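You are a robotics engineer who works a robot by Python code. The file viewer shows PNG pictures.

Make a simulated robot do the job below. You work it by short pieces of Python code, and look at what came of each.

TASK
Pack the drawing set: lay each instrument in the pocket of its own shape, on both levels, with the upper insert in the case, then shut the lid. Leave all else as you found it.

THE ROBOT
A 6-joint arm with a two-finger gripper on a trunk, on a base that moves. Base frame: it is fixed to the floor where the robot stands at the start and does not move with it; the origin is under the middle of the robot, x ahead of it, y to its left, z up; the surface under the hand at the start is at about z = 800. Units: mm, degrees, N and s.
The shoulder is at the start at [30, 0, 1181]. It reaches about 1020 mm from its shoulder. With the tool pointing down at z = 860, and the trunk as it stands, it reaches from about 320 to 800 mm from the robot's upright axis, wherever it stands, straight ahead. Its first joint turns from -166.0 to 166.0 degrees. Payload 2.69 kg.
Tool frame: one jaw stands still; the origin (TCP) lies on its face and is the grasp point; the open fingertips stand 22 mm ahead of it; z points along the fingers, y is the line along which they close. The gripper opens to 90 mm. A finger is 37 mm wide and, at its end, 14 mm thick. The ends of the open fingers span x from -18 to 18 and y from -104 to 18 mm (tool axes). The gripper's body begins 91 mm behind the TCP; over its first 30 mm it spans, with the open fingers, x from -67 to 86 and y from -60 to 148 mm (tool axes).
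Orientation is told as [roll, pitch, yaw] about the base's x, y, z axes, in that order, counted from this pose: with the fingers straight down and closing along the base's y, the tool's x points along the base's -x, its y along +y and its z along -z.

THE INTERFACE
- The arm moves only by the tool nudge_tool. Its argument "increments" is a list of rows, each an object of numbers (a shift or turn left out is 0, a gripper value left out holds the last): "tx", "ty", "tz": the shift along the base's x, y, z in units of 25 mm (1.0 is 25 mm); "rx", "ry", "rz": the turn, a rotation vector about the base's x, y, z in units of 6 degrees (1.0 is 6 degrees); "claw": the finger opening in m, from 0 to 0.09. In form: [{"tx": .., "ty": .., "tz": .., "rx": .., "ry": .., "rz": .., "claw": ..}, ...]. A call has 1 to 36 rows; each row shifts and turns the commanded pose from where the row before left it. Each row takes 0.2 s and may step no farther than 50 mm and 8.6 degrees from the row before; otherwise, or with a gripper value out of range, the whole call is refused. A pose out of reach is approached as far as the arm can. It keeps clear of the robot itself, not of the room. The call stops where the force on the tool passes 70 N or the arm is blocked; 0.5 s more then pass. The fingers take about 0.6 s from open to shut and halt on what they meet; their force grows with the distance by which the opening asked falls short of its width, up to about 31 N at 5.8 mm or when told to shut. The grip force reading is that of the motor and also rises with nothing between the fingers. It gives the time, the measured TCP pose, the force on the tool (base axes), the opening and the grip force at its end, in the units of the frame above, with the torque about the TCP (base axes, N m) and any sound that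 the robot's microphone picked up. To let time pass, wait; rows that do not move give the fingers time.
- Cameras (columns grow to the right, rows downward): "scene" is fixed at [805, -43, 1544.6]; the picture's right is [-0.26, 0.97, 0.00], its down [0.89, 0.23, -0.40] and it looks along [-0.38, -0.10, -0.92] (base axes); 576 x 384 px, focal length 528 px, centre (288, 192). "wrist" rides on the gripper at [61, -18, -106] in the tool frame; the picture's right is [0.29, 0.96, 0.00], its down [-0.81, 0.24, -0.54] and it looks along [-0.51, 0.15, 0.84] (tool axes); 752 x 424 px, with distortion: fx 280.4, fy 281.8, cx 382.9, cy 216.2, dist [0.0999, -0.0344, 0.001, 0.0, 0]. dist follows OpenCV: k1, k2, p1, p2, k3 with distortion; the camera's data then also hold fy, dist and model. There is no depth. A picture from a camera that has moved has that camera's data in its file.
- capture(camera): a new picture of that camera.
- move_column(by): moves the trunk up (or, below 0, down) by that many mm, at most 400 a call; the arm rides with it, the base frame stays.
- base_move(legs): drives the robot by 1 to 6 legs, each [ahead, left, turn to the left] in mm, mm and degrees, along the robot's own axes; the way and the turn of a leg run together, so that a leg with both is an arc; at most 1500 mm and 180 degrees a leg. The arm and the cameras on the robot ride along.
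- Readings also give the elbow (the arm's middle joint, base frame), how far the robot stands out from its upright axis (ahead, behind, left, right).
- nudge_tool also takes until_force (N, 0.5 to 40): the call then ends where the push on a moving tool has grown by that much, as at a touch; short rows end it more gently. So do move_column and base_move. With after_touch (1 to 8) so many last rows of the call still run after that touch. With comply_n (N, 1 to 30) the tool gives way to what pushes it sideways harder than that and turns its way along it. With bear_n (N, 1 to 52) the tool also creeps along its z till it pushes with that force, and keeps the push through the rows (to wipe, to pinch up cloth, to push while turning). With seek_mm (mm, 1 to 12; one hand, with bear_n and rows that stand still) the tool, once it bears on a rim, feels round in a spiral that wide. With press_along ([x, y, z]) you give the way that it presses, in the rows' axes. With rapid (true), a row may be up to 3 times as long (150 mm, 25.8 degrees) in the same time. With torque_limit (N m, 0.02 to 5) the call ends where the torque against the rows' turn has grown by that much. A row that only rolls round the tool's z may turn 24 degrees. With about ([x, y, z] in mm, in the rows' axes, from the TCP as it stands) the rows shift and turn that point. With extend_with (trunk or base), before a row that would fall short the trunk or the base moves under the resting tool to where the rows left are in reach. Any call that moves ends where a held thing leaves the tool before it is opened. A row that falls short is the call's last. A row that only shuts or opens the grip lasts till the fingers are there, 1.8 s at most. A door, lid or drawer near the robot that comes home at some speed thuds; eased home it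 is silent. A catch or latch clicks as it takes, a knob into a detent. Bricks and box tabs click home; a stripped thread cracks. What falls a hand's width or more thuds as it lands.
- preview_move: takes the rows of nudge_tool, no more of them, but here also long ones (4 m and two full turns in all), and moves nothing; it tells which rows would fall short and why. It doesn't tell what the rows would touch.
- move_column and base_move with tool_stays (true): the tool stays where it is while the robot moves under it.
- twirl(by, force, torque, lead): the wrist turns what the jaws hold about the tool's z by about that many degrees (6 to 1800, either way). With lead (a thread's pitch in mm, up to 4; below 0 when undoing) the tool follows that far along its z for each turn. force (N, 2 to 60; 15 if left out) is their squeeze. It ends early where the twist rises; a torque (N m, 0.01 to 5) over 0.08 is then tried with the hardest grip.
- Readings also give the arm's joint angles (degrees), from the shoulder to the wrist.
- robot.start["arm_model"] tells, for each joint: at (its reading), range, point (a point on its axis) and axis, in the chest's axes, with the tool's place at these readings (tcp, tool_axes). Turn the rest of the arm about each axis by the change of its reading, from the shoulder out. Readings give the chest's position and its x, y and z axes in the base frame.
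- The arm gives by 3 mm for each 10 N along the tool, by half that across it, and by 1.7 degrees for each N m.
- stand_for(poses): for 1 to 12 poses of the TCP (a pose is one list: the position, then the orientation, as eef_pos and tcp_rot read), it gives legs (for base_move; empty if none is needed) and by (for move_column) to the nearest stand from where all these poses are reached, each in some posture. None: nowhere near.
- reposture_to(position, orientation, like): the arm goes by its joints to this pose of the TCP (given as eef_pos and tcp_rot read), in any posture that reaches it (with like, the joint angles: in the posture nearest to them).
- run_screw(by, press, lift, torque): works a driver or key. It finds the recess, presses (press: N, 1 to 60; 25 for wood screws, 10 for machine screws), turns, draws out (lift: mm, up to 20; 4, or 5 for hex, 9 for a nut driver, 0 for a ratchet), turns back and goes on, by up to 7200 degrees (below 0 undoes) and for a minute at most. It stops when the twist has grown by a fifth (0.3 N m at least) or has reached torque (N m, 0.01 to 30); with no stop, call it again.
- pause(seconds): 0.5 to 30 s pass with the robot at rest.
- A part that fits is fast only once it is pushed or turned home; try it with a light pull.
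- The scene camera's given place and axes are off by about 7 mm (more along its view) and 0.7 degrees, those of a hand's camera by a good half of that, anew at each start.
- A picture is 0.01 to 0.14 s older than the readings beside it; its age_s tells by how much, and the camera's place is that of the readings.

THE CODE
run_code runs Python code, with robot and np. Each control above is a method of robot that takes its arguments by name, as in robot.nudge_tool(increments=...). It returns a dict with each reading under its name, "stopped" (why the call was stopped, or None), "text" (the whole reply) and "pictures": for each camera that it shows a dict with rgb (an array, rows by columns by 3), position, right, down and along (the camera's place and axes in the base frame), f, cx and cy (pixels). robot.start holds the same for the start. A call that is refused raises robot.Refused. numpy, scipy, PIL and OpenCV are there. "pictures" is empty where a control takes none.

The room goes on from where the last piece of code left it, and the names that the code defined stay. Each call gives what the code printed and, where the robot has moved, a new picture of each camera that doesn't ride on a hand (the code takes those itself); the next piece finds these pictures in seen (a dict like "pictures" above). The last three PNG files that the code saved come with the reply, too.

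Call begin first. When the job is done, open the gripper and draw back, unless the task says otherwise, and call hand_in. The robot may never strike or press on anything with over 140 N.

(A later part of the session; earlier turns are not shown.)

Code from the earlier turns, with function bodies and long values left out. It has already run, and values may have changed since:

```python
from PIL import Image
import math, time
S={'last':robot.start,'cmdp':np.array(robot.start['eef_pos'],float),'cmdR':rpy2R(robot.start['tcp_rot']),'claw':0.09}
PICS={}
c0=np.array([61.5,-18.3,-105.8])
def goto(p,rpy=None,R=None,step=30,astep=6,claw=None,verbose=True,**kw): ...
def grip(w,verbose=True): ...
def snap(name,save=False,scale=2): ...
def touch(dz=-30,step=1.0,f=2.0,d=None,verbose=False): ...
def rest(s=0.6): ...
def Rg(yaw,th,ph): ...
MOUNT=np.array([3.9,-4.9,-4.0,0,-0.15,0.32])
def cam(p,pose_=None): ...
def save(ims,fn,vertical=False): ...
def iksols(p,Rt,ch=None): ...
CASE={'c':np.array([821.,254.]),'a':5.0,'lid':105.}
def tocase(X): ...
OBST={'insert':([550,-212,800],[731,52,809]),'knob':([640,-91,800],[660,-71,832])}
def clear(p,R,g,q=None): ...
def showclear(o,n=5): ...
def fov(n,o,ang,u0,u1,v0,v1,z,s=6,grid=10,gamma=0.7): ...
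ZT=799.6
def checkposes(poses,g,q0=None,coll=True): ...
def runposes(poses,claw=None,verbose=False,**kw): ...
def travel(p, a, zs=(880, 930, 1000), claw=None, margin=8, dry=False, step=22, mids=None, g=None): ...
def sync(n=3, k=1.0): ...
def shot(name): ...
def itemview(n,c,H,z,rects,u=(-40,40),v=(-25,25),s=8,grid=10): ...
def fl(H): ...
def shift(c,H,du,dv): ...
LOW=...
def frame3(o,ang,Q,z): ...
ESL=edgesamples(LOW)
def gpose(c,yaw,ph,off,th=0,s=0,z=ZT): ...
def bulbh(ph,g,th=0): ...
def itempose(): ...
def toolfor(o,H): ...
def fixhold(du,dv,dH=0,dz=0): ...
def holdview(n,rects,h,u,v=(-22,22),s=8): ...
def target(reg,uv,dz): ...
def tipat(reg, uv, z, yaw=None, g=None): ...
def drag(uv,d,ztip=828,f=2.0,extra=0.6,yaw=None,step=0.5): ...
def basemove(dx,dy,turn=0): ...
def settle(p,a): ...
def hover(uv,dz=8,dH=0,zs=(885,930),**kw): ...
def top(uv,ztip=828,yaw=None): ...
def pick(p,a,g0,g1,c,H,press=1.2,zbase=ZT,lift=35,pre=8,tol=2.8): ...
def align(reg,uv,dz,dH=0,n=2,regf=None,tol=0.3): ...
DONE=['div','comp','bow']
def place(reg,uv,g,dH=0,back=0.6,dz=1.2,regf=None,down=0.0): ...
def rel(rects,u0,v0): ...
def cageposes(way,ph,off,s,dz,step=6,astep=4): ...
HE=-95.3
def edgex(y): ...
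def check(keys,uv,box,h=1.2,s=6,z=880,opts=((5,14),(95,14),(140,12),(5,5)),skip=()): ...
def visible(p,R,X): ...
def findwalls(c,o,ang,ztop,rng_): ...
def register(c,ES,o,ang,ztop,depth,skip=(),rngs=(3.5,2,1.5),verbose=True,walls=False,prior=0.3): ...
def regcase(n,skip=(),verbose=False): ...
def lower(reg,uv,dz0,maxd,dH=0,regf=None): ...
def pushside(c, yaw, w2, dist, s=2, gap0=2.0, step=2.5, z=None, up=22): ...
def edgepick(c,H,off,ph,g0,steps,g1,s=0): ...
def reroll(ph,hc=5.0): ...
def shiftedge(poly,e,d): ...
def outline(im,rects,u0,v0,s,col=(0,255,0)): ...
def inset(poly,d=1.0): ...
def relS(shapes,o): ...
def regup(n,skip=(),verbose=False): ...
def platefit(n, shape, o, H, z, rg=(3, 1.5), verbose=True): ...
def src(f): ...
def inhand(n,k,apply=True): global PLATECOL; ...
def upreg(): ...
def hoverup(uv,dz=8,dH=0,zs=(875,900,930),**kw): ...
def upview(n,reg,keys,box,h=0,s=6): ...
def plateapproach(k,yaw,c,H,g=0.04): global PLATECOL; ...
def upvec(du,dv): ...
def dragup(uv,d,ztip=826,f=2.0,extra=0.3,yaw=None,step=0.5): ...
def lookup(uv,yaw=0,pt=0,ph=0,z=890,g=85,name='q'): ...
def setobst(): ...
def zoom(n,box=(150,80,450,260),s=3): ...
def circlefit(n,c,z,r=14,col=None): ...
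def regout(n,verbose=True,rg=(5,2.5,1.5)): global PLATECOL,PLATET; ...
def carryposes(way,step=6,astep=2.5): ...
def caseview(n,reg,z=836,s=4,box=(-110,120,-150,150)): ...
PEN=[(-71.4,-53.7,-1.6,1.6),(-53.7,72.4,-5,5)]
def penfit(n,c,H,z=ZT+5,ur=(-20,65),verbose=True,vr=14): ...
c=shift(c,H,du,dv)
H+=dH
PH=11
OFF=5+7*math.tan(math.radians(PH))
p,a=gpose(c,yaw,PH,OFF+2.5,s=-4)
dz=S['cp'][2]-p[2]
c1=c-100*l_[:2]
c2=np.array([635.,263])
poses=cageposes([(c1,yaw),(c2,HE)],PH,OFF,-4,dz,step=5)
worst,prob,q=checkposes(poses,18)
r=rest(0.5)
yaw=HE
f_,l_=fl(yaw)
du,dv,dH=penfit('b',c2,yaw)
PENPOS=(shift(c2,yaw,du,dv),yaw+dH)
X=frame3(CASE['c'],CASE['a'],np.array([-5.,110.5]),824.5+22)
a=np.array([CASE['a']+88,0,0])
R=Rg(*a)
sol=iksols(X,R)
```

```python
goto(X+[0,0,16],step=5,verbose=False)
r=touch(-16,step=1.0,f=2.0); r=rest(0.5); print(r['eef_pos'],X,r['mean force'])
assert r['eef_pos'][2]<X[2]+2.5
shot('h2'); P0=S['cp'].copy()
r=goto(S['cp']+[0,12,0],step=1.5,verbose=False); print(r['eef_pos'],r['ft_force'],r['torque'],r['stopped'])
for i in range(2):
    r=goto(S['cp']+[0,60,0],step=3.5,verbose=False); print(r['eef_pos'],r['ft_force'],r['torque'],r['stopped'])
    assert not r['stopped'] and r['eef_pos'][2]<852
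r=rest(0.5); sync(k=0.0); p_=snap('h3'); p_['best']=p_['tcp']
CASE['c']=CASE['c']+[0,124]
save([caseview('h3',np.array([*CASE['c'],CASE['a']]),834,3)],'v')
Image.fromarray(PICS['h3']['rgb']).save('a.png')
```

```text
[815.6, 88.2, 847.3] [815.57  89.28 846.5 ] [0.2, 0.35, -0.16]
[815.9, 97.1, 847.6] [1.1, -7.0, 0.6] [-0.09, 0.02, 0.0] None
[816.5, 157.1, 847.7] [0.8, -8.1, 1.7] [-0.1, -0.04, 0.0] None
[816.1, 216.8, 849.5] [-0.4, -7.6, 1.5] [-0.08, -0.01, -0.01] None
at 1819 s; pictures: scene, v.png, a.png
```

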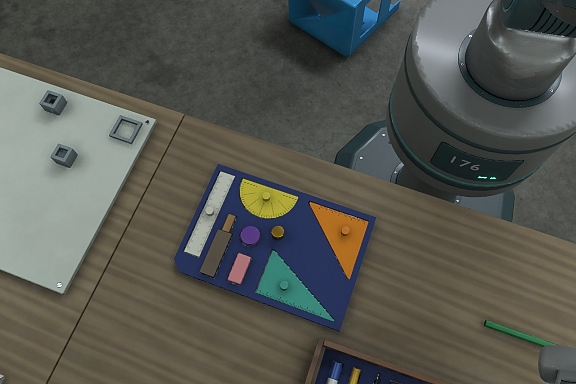

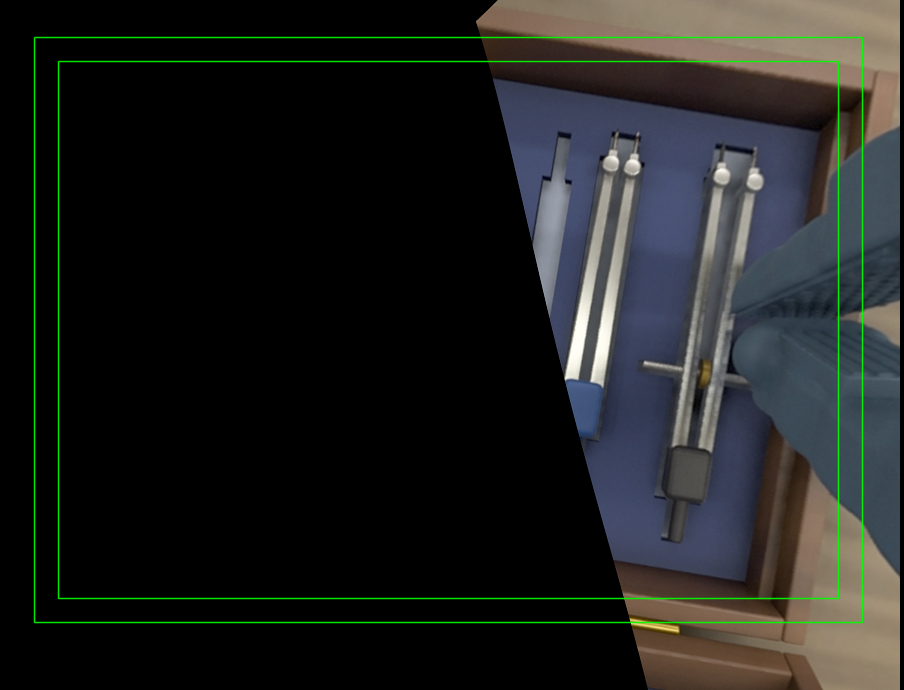

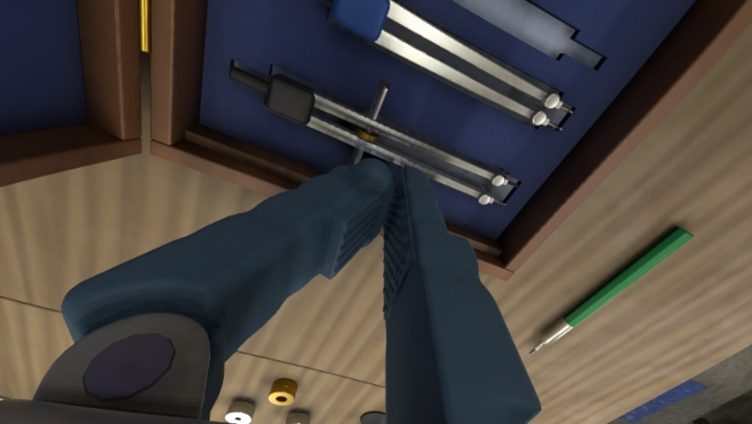

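```python
goto(S['cp']+[0,-7,0],step=2,verbose=False); rest(0.5); sync(k=0.6); shot('a')
CASE['c']=np.array([812.,103]); CASE['a']=-4.0
reg=register(cam(PICS['a']),ESL,CASE['c'],CASE['a'],812,3.8,skip=tuple(DONE),rngs=(6,3.5,2,1.5),walls=True)[0]
CASE['c']=np.array(reg[:2]); CASE['a']=float(reg[2]); im1=caseview('a',reg,834,3)
print(tocase(S['cp']))
save([im1],'v')
```

```text
reg [817.23 104.98  -4.18 811.64] n 39 nu 0 wall u/v 69 26 mad 0.07
[-10.58 108.01 846.73]
at 1820 s; pictures: scene, v.png
```

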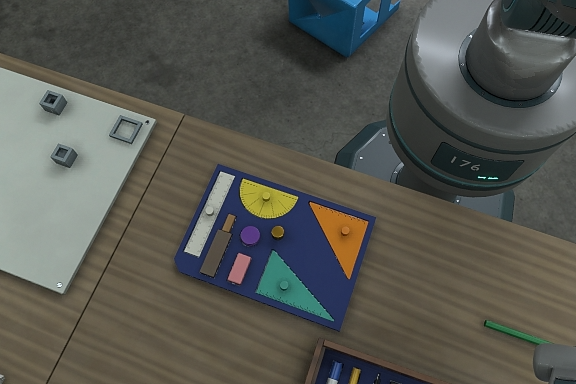

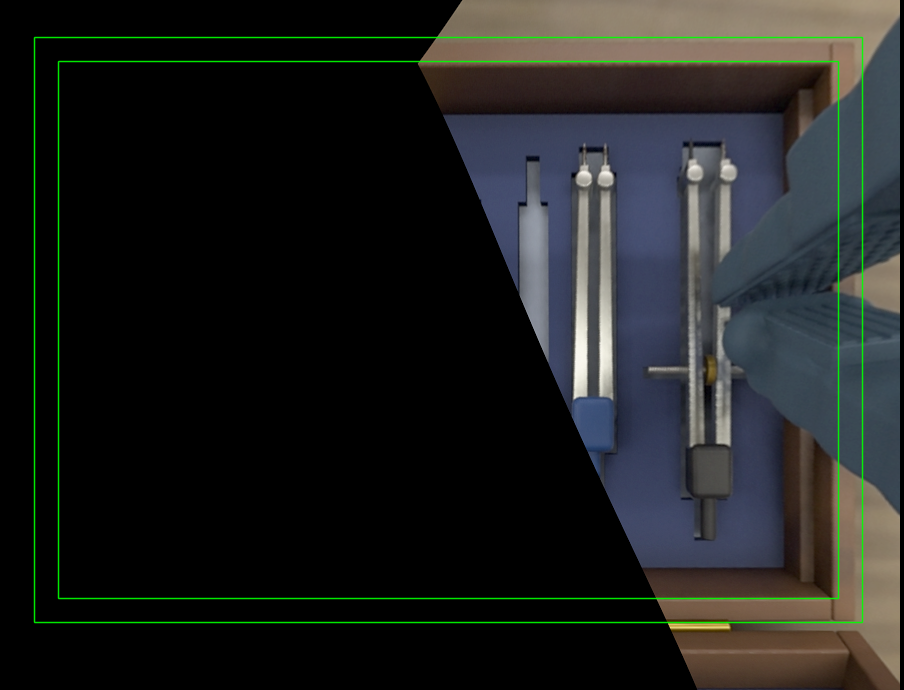

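```python
goto(S['cp']+[0,0,14],step=5,verbose=False)
X=frame3(CASE['c'],CASE['a'],np.array([1.,109]),824.5+22); a=np.array([CASE['a']+90,0,0]); goto(X+[0,0,14],R=Rg(*a),step=8,verbose=False)
r=touch(-14,step=1.0,f=2.0); r=rest(0.5); print(r['eef_pos'],X,r['mean force']); assert r['eef_pos'][2]<X[2]+2.5
r=goto(S['cp']+[0,10,0],step=1.5,verbose=False); print(r['eef_pos'],r['ft_force'],r['stopped'])
for i in range(2):
    r=goto(S['cp']+[-2.5,60,0],step=3.5,verbose=False); print(r['eef_pos'],r['ft_force'],r['stopped'])
    assert not r['stopped'] and r['eef_pos'][2]<852
goto(S['cp']+[0,-8,0],step=2,verbose=False); goto(S['cp']+[0,0,25],step=6,verbose=False)
CASE['c']=CASE['c']+[-7,123]; CASE['a']=-5.5
travel([790,250,900],[0,12,0],claw=0.06,zs=(900,)); sync(k=0.7); shot('a')
reg=register(cam(PICS['a']),ESL,CASE['c'],CASE['a'],812,3.8,skip=tuple(DONE),rngs=(6,3.5,2,1.5),walls=True)[0]
save([caseview('a',reg,834,4)],'v')
```

```text
[827.5, 213.3, 847.3] [826.16 213.62 846.5 ] [0.2, -0.04, 0.04]
[827.8, 218.8, 848.0] [0.2, -7.5, 0.8] None
[824.6, 279.1, 848.5] [-0.1, -9.6, 1.9] None
RESYNC [ 1.7 -6.8  0.2] [-0.5  0.1  0.1] None
[822.9, 336.8, 846.7] [-0.1, -8.2, 2.9] None
reg [813.95 224.97  -8.39 812.24] n 140 nu 5 wall u/v 60 69 mad 0.05
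at 1842 s; pictures: scene, v.png
```

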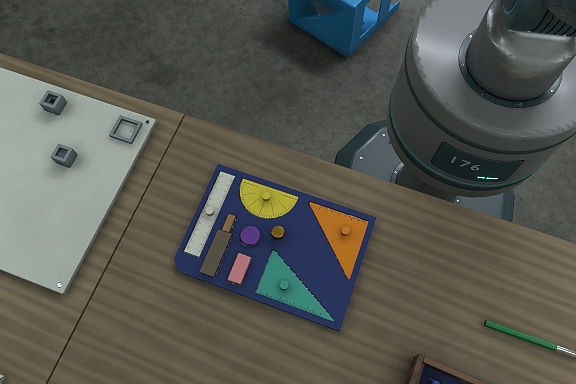

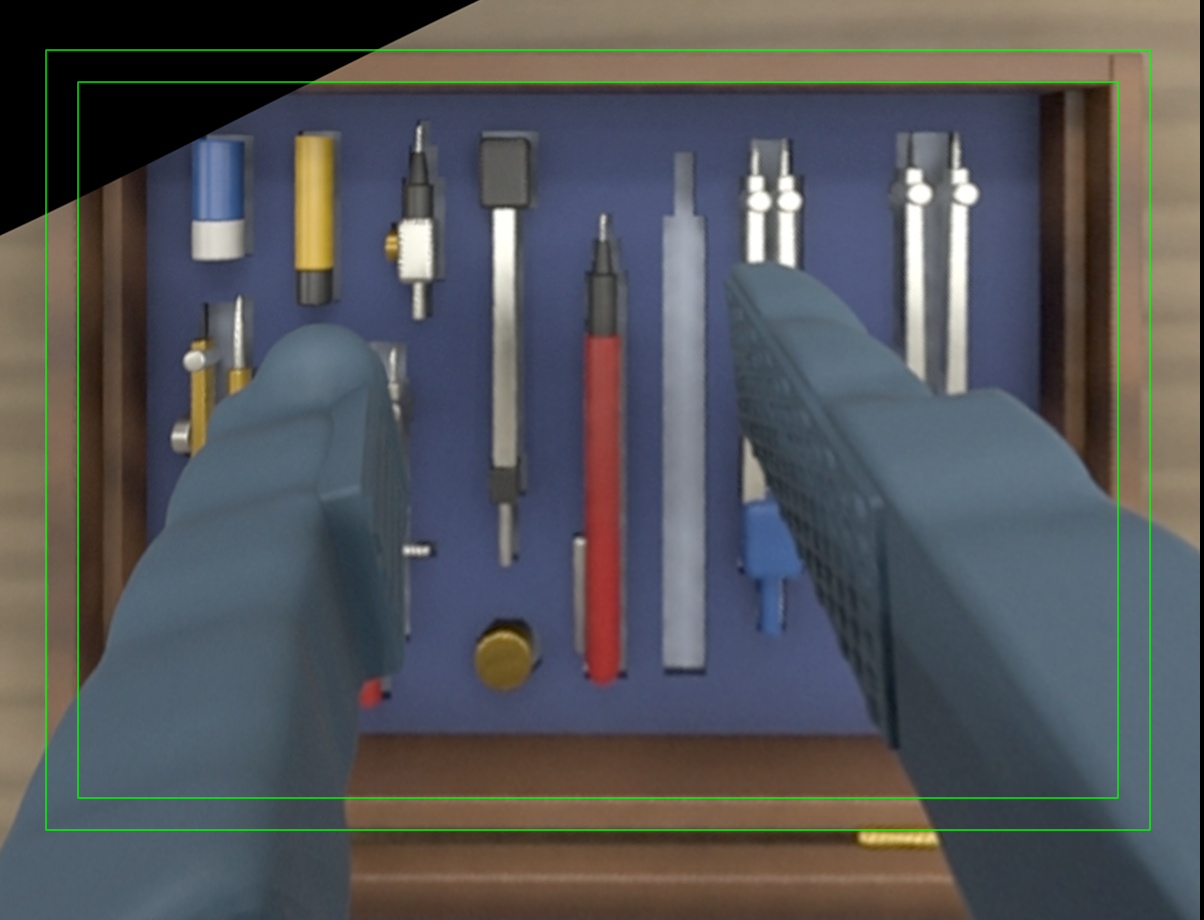

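```python
CASE['c']=np.array(reg[:2]); CASE['a']=float(reg[2]); OBST.pop('pen')
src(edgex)
travel([740,260,900],[-60,0,11],claw=0.04,zs=(900,))
basemove(-105,30)
c,H=PENPOS; yaw=HE
p,a=gpose(c,yaw,PH,OFF+2.5,s=-4); travel(p+[0,0,25],a,claw=0.04,zs=(890,)); settle(p+[0,0,25],a); shot('a')
du,dv,dH=penfit('a',c,H); c=shift(c,H,du,dv); H+=dH; print(c,H)
p,a=gpose(c,yaw,PH,OFF+2.5,s=-4); R=Rg(*a)
goto(p+[0,0,20],R=R,claw=0.018,verbose=False); grip(18,False); goto(p+[0,0,6],step=4,verbose=False)
r=touch(-10,step=0.6,f=2.0); r=rest(0.5); print(r['eef_pos'],p)
assert abs(r['eef_pos'][2]-p[2])<2.5
goto(S['cp']+[0,0,1.2],verbose=False); dz=S['cp'][2]-p[2]; print(dz)
f_,l_=fl(yaw); d0=(c[0]-edgex(c[1]))*abs(l_[0]); c1=c-(d0-30)*l_[:2]; print(d0,c1)
poses=cageposes([(c+2.5*l_[:2],yaw),(c-5*l_[:2],yaw)],PH,OFF,-4,dz,step=1.5)+cageposes([(c-5*l_[:2],yaw),(c1,yaw)],PH,OFF,-4,dz,step=4)
worst,prob,q=checkposes(poses+cageposes([(c1,yaw),(c1-22*l_[:2],yaw)],PH,OFF,-4,dz),18); print(prob,q.round(0)); assert not prob
runposes(poses); r=rest(0.5); print(r['eef_pos'],r['mean force']); shot('a')
save([np.rot90(itemview('a',c1,yaw,ZT+h,PEN,(-85,85),(-45,20),7)) for h in (0,5)],'v',True)
```

```text
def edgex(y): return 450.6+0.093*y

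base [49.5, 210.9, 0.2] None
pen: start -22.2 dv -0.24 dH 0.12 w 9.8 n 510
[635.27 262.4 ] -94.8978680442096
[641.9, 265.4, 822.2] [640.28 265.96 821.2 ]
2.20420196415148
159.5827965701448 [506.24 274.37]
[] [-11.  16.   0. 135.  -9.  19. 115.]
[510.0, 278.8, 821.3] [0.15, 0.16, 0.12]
at 1865 s; pictures: scene, v.png
```

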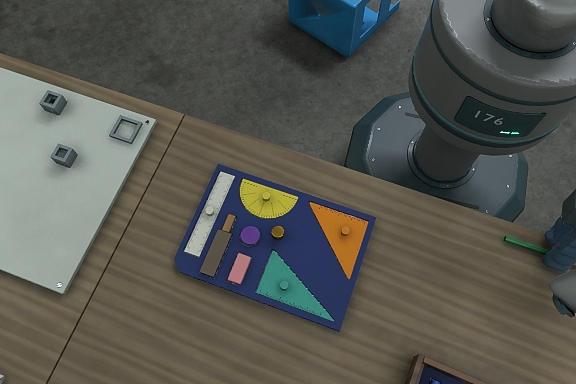

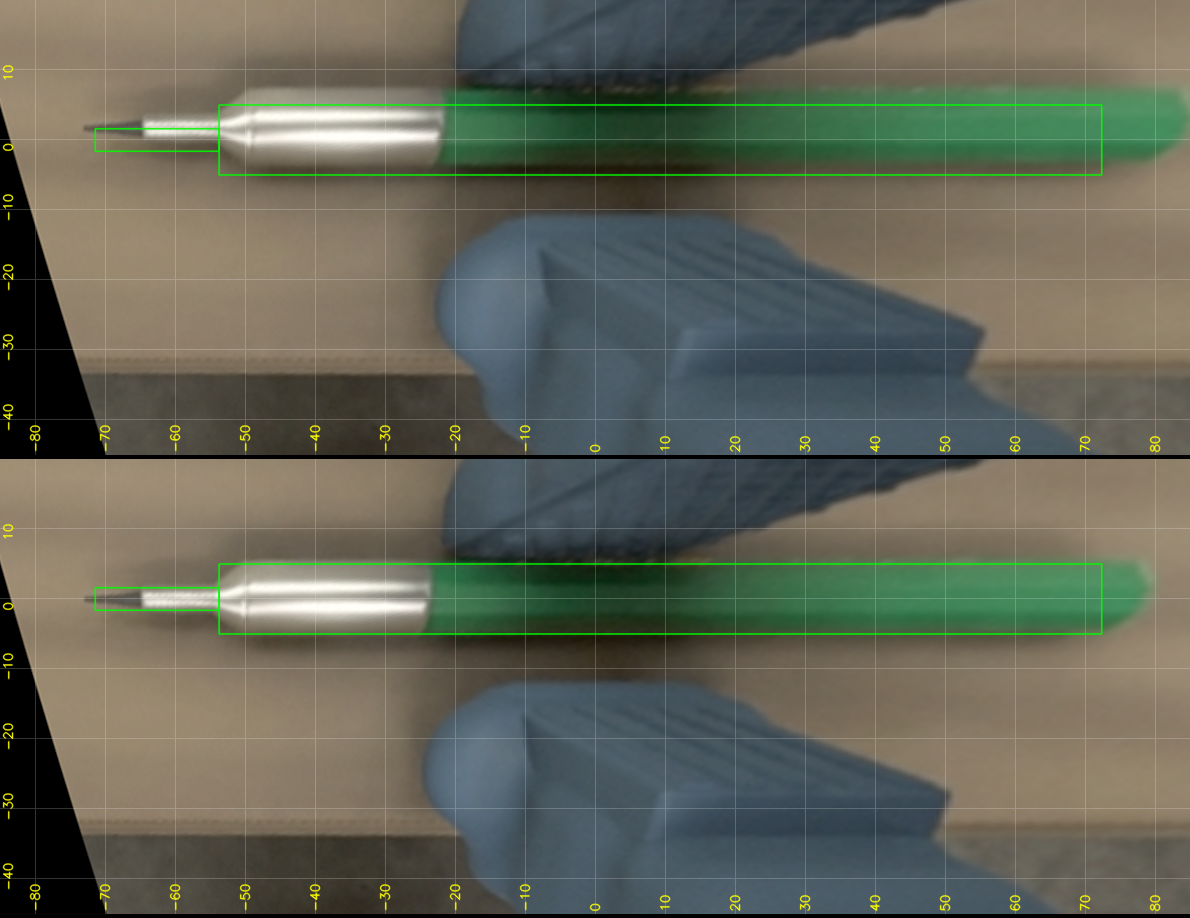

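```python
c2=c1-22.0*l_[:2]
runposes(cageposes([(c1,yaw),(c2,yaw)],PH,OFF,-4,dz,step=2)); r=rest(0.6); shot('a')
im1=np.rot90(itemview('a',c2,yaw,ZT,PEN,(-85,85),(-25,20),7))
goto(S['cp']+l_*2.5,step=1,verbose=False); goto(S['cp']+[0,0,25],step=4,verbose=False); rest(0.5)
c=c2.copy(); H=HE
p,a=gpose(c,H+180,-4,10.8); travel(p+[0,0,28],a,claw=0.04,zs=(880,)); settle(p+[0,0,28],a); shot('b')
du,dv,dH=penfit('b',c,H)
save([im1]+[np.rot90(itemview('b',c,H,ZT+h,PEN,(-85,85),(-25,20),7)) for h in (0,5)],'v',True)
```

```text
pen: start -28.8 dv 0.18 dH -0.16 w 10.0 n 510
at 1880 s; pictures: scene, v.png
```

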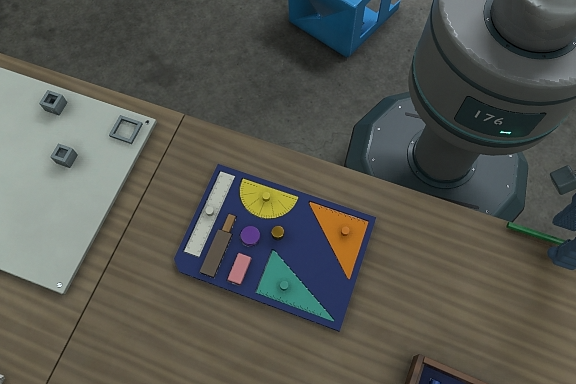

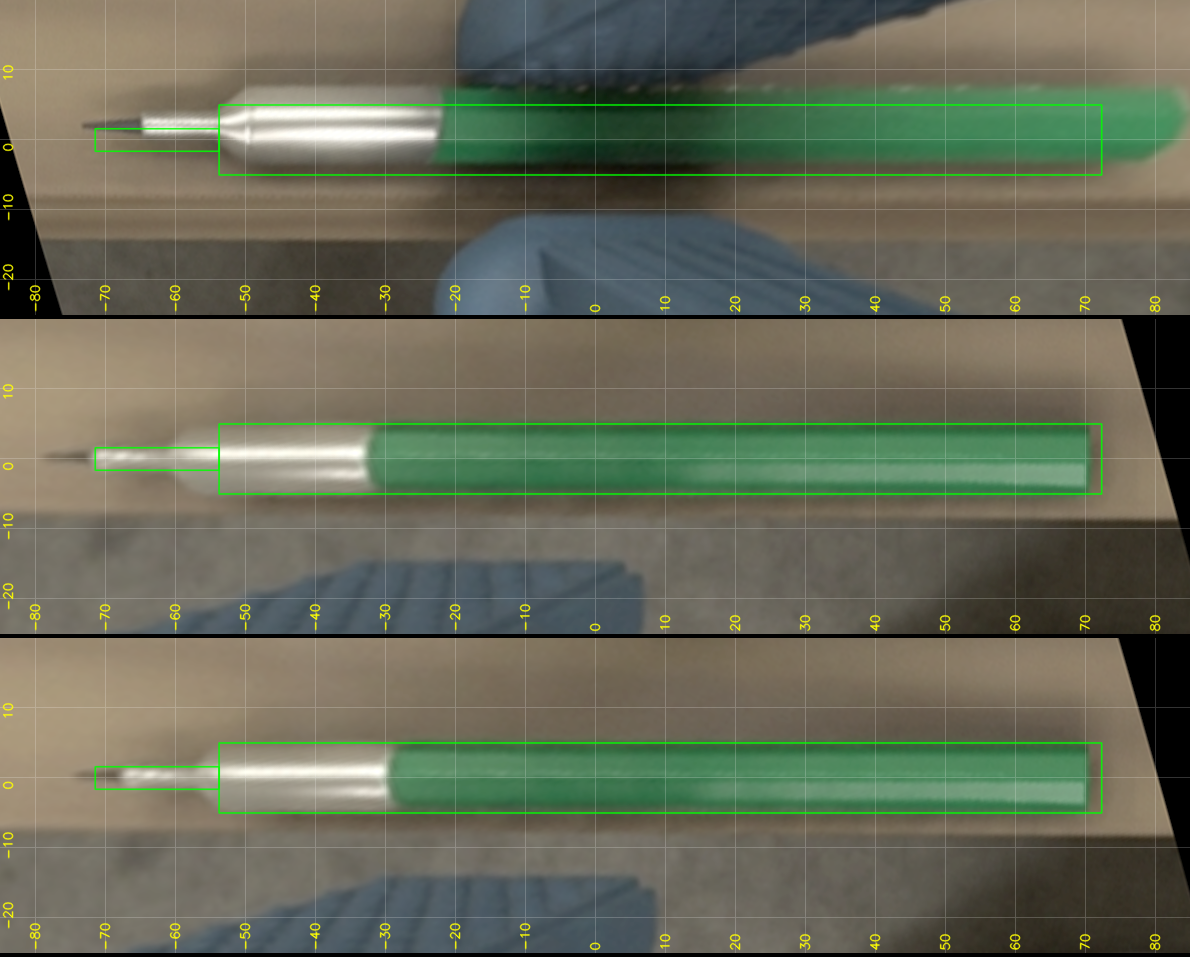

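```python
c=shift(c,H,-2.4,0.15); H=H-0.15
edgepick(c,H,10.1,-4,20,[16.5,13],4,s=4)
r=rest(2); print(r['finger_gap'],r['grasp_force']); shot('h4')
save([np.rot90(holdview(n,PEN,5,(-80,80),(-15,15),8)) for n in ('h2','h3','h4')],'v',True)
```

```text
touch 814.0 exp 813.8 [0.13, -0.26, 0.69]
gap 16.5 z 813.1 exp 813.2 0.5 [0.1, -0.29, 1.19]
gap 12.6 z 812.6 exp 812.6 0.0 [0.37, -0.16, 0.62]
gap 8.6 gf 27.7 z 812.0234785530431 [-0.12, -0.32, 3.22]
rod at tool z 7.8
lift 3: 8.6 26.5
in: 8.6 26.9
8.6 27.4
at 1901 s; pictures: scene, v.png
```

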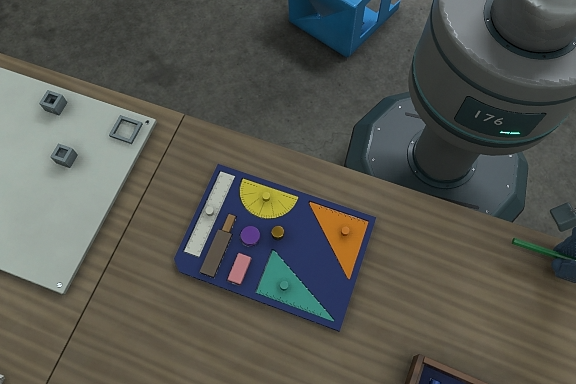

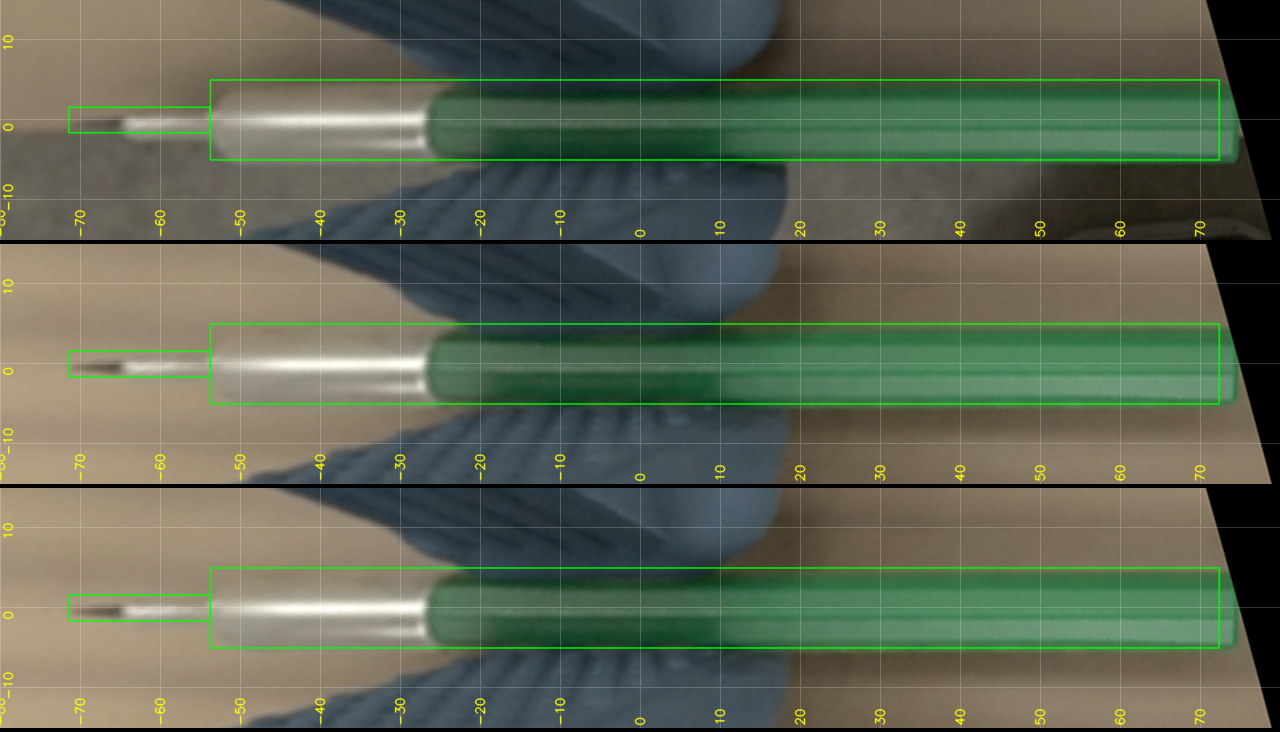

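```python
fixhold(1.2,-0.3,0.15)
goto(S['cp']+[50,0,45],step=8,verbose=False)
reroll(18)
travel([620,230,890],[100,0,10],zs=(890,),step=14)
basemove(105,-140)
uv=(0.0,24.25)
reg=hover(uv,22,zs=(900,930)); print(reg)
save([np.rot90(outline(fov('p',reg[:2],reg[2],-85,85,-10,65,reg[3],7,grid=None),LOW['pen'],-85,-10,7)),np.rot90(holdview('p',PEN,5,(-85,85),(-15,15),7))],'v',True)
```

```text
base [156.1, 67.8, 0.1] None
[(('jaw', 'cfloor'), 14.4), (('fix', 'cfloor'), 14.9), (('jaw', 'table'), 26.8), (('fix', 'table'), 27.3)]
gap 8.6
[813.55 226.05  -8.25 810.82  -0.07   0.  ]
at 1911 s; pictures: scene, v.png
```

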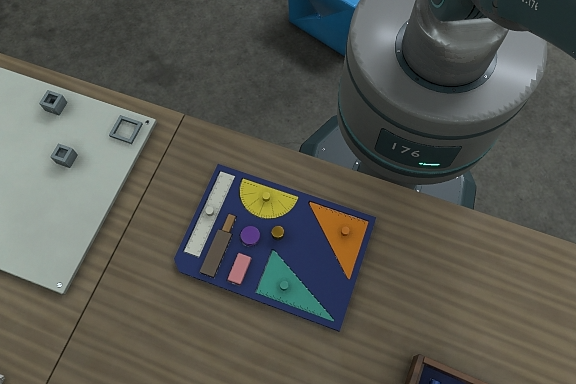

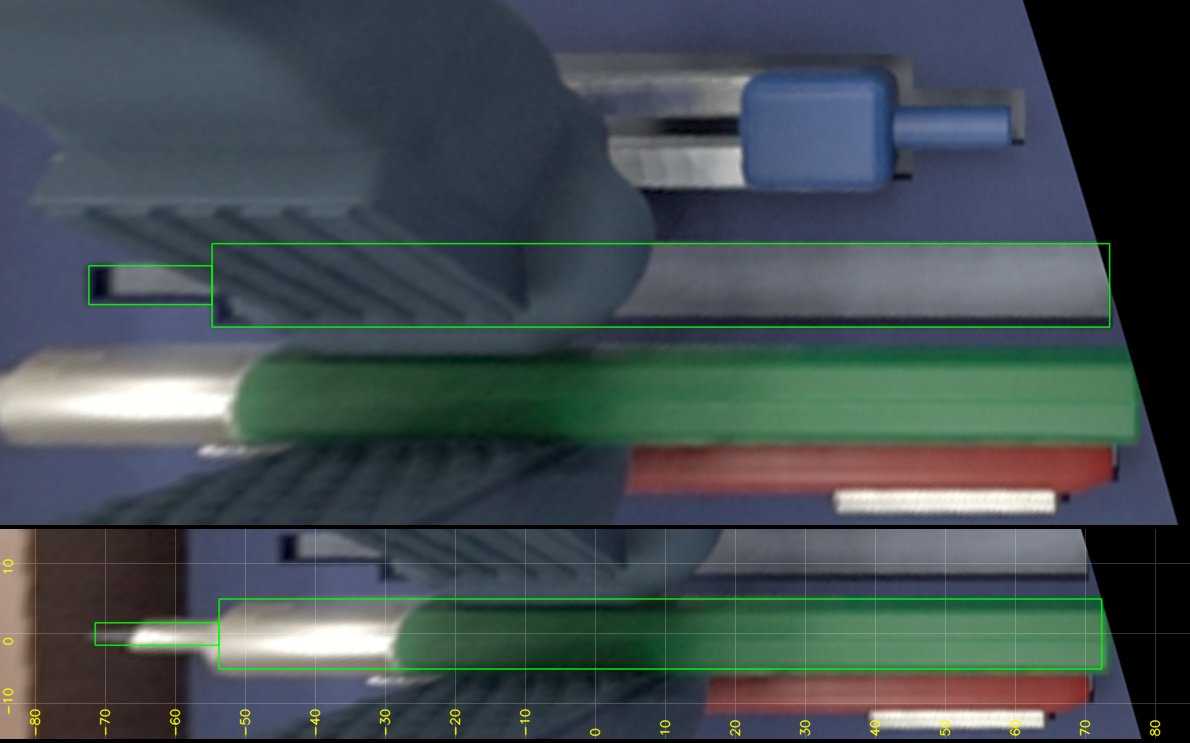

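```python
fixhold(0.4,0,0,1.0)
reg=align(reg,uv,15,0,2)
r=touch(-12,step=0.5,f=1.8); r=rest(0.5); shot('p1'); reg=regcase('p1',verbose=True); e=itempose()[0]-target(reg,uv,0)[0]; print(e,r['mean force'],r['eef_pos'])
dzr=e[2]+1.8
reg=align(reg,uv,dzr,0,3); print(reg,S['last']['mean force'])
save([np.rot90(outline(fov('p1',reg[:2],reg[2],-85,85,-10,65,reg[3],7,grid=None),LOW['pen'],-85,-10,7)),np.rot90(holdview('p1',PEN,5,(-85,85),(-15,15),7))],'v',True)
```

```text
residual [-1.05 -0.03 -0.13] 0.15
  residual [ 0.36 -0.15  0.02] -0.31
reg [813.26 226.28  -8.44 812.38] n 28 nu 0 wall u/v 46 56 mad 0.1
[-0.85 -0.22  9.78] [-0.68, 0.86, 1.57] [811.5, 248.9, 835.0]
  residual [-0.38  0.4   0.22] 0.16
  residual [ 0.64  0.07 -0.22] 0.1
  residual [-0.35 -0.82  0.26] 0.1
[813.31 225.95  -8.08 812.64  -0.08   0.  ] [-0.25, -0.3, -0.69]
at 1921 s; pictures: scene, v.png
```

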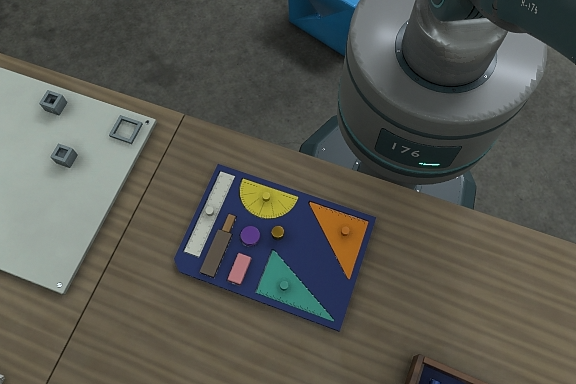

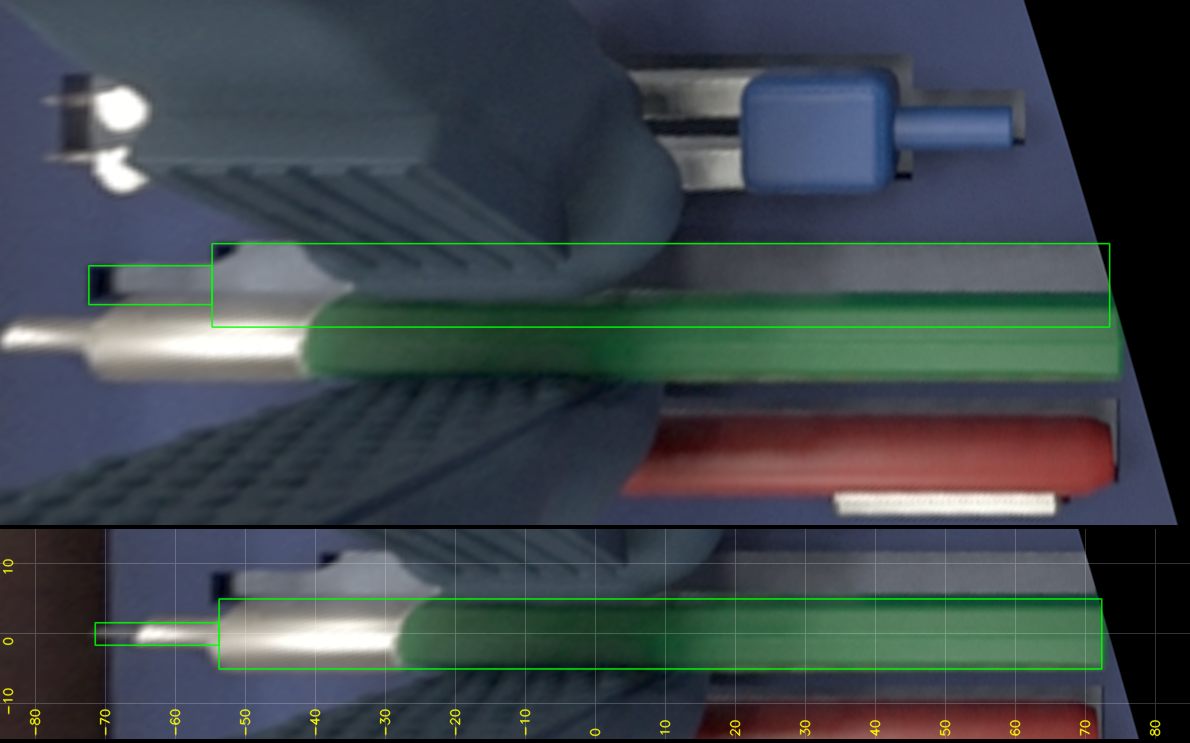

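```python
goto(S['cp']+[-0.35,-0.9,-0.3],verbose=False); rest(0.5); shot('p1'); reg=regcase('p1',verbose=True); e=itempose()[0]-target(reg,uv,0)[0]; f_,l_=fl(reg[2]); print(e@f_,e@l_,e[2],itempose()[1]-reg[2])
if abs(e@l_+0.3)>0.5 or abs(e@f_)>0.5:
    goto(S['cp']-0.7*((e@l_+0.3)*l_+(e@f_)*f_),verbose=False); rest(0.5); shot('p1'); reg=regcase('p1',verbose=True); e=itempose()[0]-target(reg,uv,0)[0]; print(e@f_,e@l_,e[2])
grip(12.5,False); r=rest(1.0); print(r['finger_gap'],r['mean force'],r['text'][-200:] if 'sound' in r['text'] else ''); shot('a')
goto(S['cp']+[0,0,12],step=4,verbose=False); goto(S['cp']+[0,0,22],step=10,verbose=False); grip(50,False); sync(k=0.6); shot('q'); reg=regcase('q',skip=['pen'],verbose=True)
save([np.rot90(outline(fov('q',reg[:2],reg[2],-85,85,-10,65,reg[3]+h,7,grid=None),LOW['pen'],-85,-10,7)) for h in (1.2,)],'v',True)
```

```text
reg [813.42 226.02  -8.05 812.31] n 27 nu 0 wall u/v 43 56 mad 0.09
-0.07512838906747334 -0.17653989357384212 11.34068696115719 -0.13002219134304838
12.5 [0.18, -0.13, 1.26] 
reg [813.39 225.96  -8.37 812.14] n 0 nu 0 wall u/v 62 57 mad 0.1
at 1927 s; pictures: scene, v.png
```

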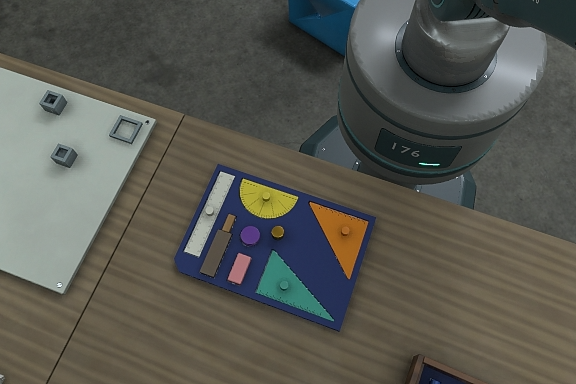

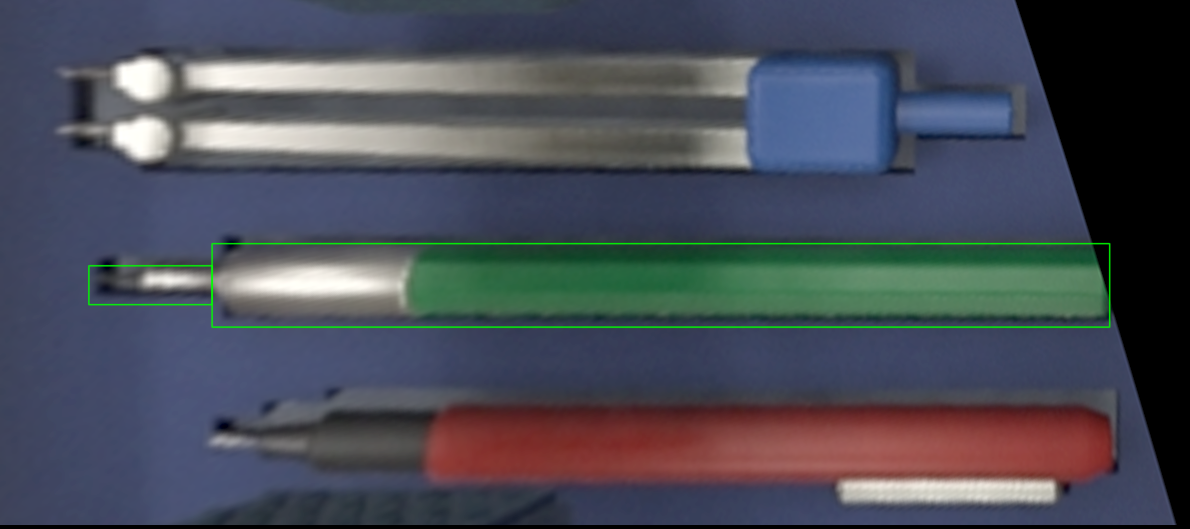

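```python
DONE.append('pen')
ims=[]
def caselook(uv,yaw,pt,z,name,g=0.088,ph=0):
    R=Rg(yaw,pt,ph); X=frame3(CASE['c'],CASE['a'],np.array(uv,float),0); off=R@(c0+MOUNT[:3]); p=np.array([X[0]-off[0],X[1]-off[1],z])
    cl=clear(p,R,g*1000); print(showclear(cl,3)); assert min(cl.values())>12
    travel(p,[yaw,pt,ph],claw=g); sync(k=0.7); shot(name); return regcase(name,verbose=True)
reg=caselook((-40,-55),CASE['a'],14,895,'q1')
im=fov('q1',reg[:2],reg[2],-92,92,-128,20,reg[3]+2,6,grid=None); 
im_o=im.copy()
for kk in LOW: im_o=outline(im_o,LOW[kk],-92,-128,6)
save([im_o,im],'v')
```

```text
[(('body', 'lid'), 48.9), (('jaw', 'cright'), 50.3), (('fix', 'cfloor'), 57.8)]
reg [814.7  226.38  -8.46 812.13] n 0 nu 0 wall u/v 69 121 mad 0.06
at 1935 s; pictures: scene, v.png
```

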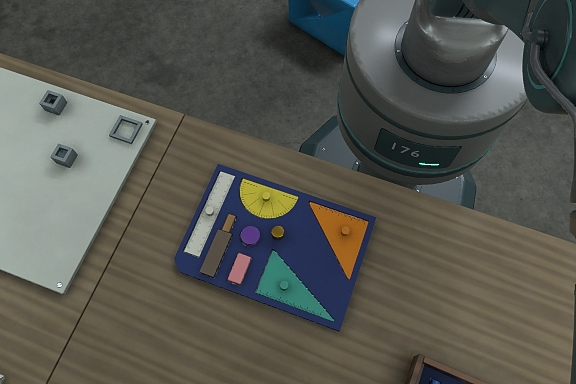

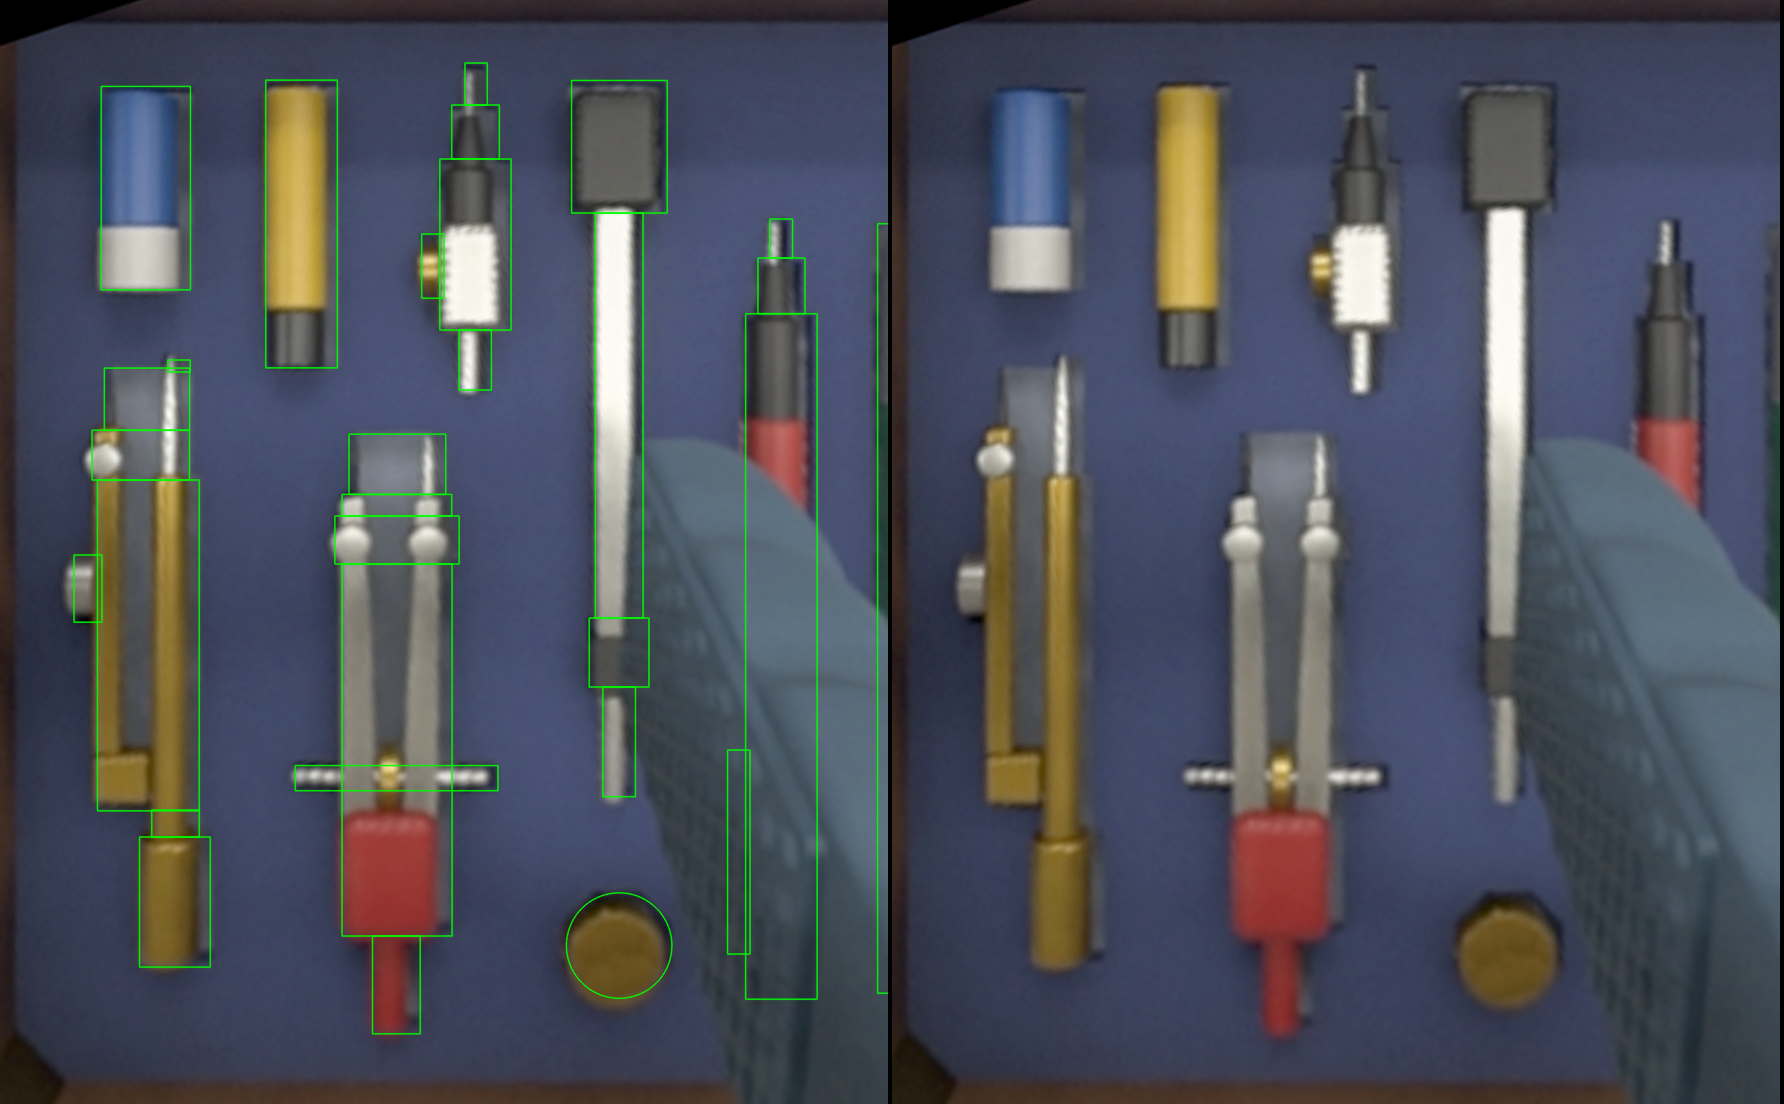

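```python
CASE['c']=np.array([814.2,225.8]); CASE['a']=-8.4
grip(4,False)
for uv_ in [(-40,24.2),(25,24.2),(-48,-48.8),(25,-102),(-8,-105),(-55,-78)]:
    p,a=tipat([*CASE['c'],CASE['a']],uv_,816,None); cl=clear(p,Rg(*a),4); m=min(v for kk,v in cl.items() if kk[1]=='lid'); print('lid',round(m,1))
    if m>15: top(uv_)
```

```text
lid 92.5
top (-40, 24.2) 817.0 817.1 [-0.34, 0.73, 1.96]
lid 29.8
top (25, 24.2) 817.5 817.4 [0.16, -0.64, 1.68]
lid 100.3
top (-48, -48.8) 817.0 817.6 [-0.22, -0.53, 1.32]
lid 29.8
top (25, -102) 815.1 816.4 [-0.22, 0.31, 0.88]
lid 61.6
top (-8, -105) 820.3 819.8 [0.06, -0.22, 0.89]
lid 107.0
top (-55, -78) 818.8 817.4 [0.15, -0.11, 1.14]
at 1986 s; pictures: scene
```

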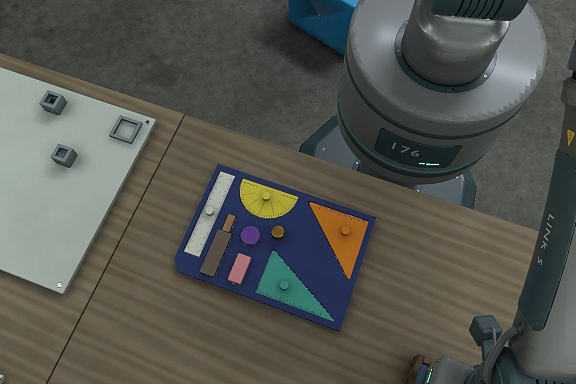

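```python
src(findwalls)
kn=frame3(CASE['c'],CASE['a'],np.array([-11.6,-1.0]),0)[:2]; yawc=CASE['a']+90
pc,ac=gpose(kn,yawc,2,9.8,z=838+8.2); print(pc,showclear(clear(pc-[0,0,16],Rg(*ac),26),4))
travel(pc,ac,claw=0.017,zs=(890,)); settle(pc,ac); shot('ref'); regref=regcase('ref',verbose=True)
save([caseview('ref',regref,834,4,(-110,140,-150,150))],'v'); Image.fromarray(PICS['ref']['rgb']).resize((1128,636),Image.LANCZOS).save('a.png')
```

```text
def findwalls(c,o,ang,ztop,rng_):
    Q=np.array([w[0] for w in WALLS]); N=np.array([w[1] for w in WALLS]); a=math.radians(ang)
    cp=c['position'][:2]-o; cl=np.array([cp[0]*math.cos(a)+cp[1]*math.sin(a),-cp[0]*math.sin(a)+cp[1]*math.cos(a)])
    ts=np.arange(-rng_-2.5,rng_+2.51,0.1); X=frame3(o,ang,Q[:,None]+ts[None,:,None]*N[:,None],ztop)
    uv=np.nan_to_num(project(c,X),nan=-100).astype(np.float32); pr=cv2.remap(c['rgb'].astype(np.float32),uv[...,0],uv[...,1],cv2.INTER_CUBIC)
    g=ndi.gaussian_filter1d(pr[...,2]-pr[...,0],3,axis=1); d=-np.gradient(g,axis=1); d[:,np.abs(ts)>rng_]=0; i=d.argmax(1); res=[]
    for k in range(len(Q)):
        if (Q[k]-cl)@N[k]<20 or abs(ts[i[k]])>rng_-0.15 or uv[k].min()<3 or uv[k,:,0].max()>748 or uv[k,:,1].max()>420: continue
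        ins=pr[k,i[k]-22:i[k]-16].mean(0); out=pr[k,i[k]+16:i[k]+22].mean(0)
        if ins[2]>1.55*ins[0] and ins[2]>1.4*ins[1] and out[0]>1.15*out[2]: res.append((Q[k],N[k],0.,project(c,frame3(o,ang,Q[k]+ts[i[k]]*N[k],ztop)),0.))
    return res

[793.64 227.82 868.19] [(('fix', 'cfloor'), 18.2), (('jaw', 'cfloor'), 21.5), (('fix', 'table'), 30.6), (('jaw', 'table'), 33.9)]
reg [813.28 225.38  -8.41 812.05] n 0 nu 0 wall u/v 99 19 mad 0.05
at 1992 s; pictures: scene, v.png, a.png
```

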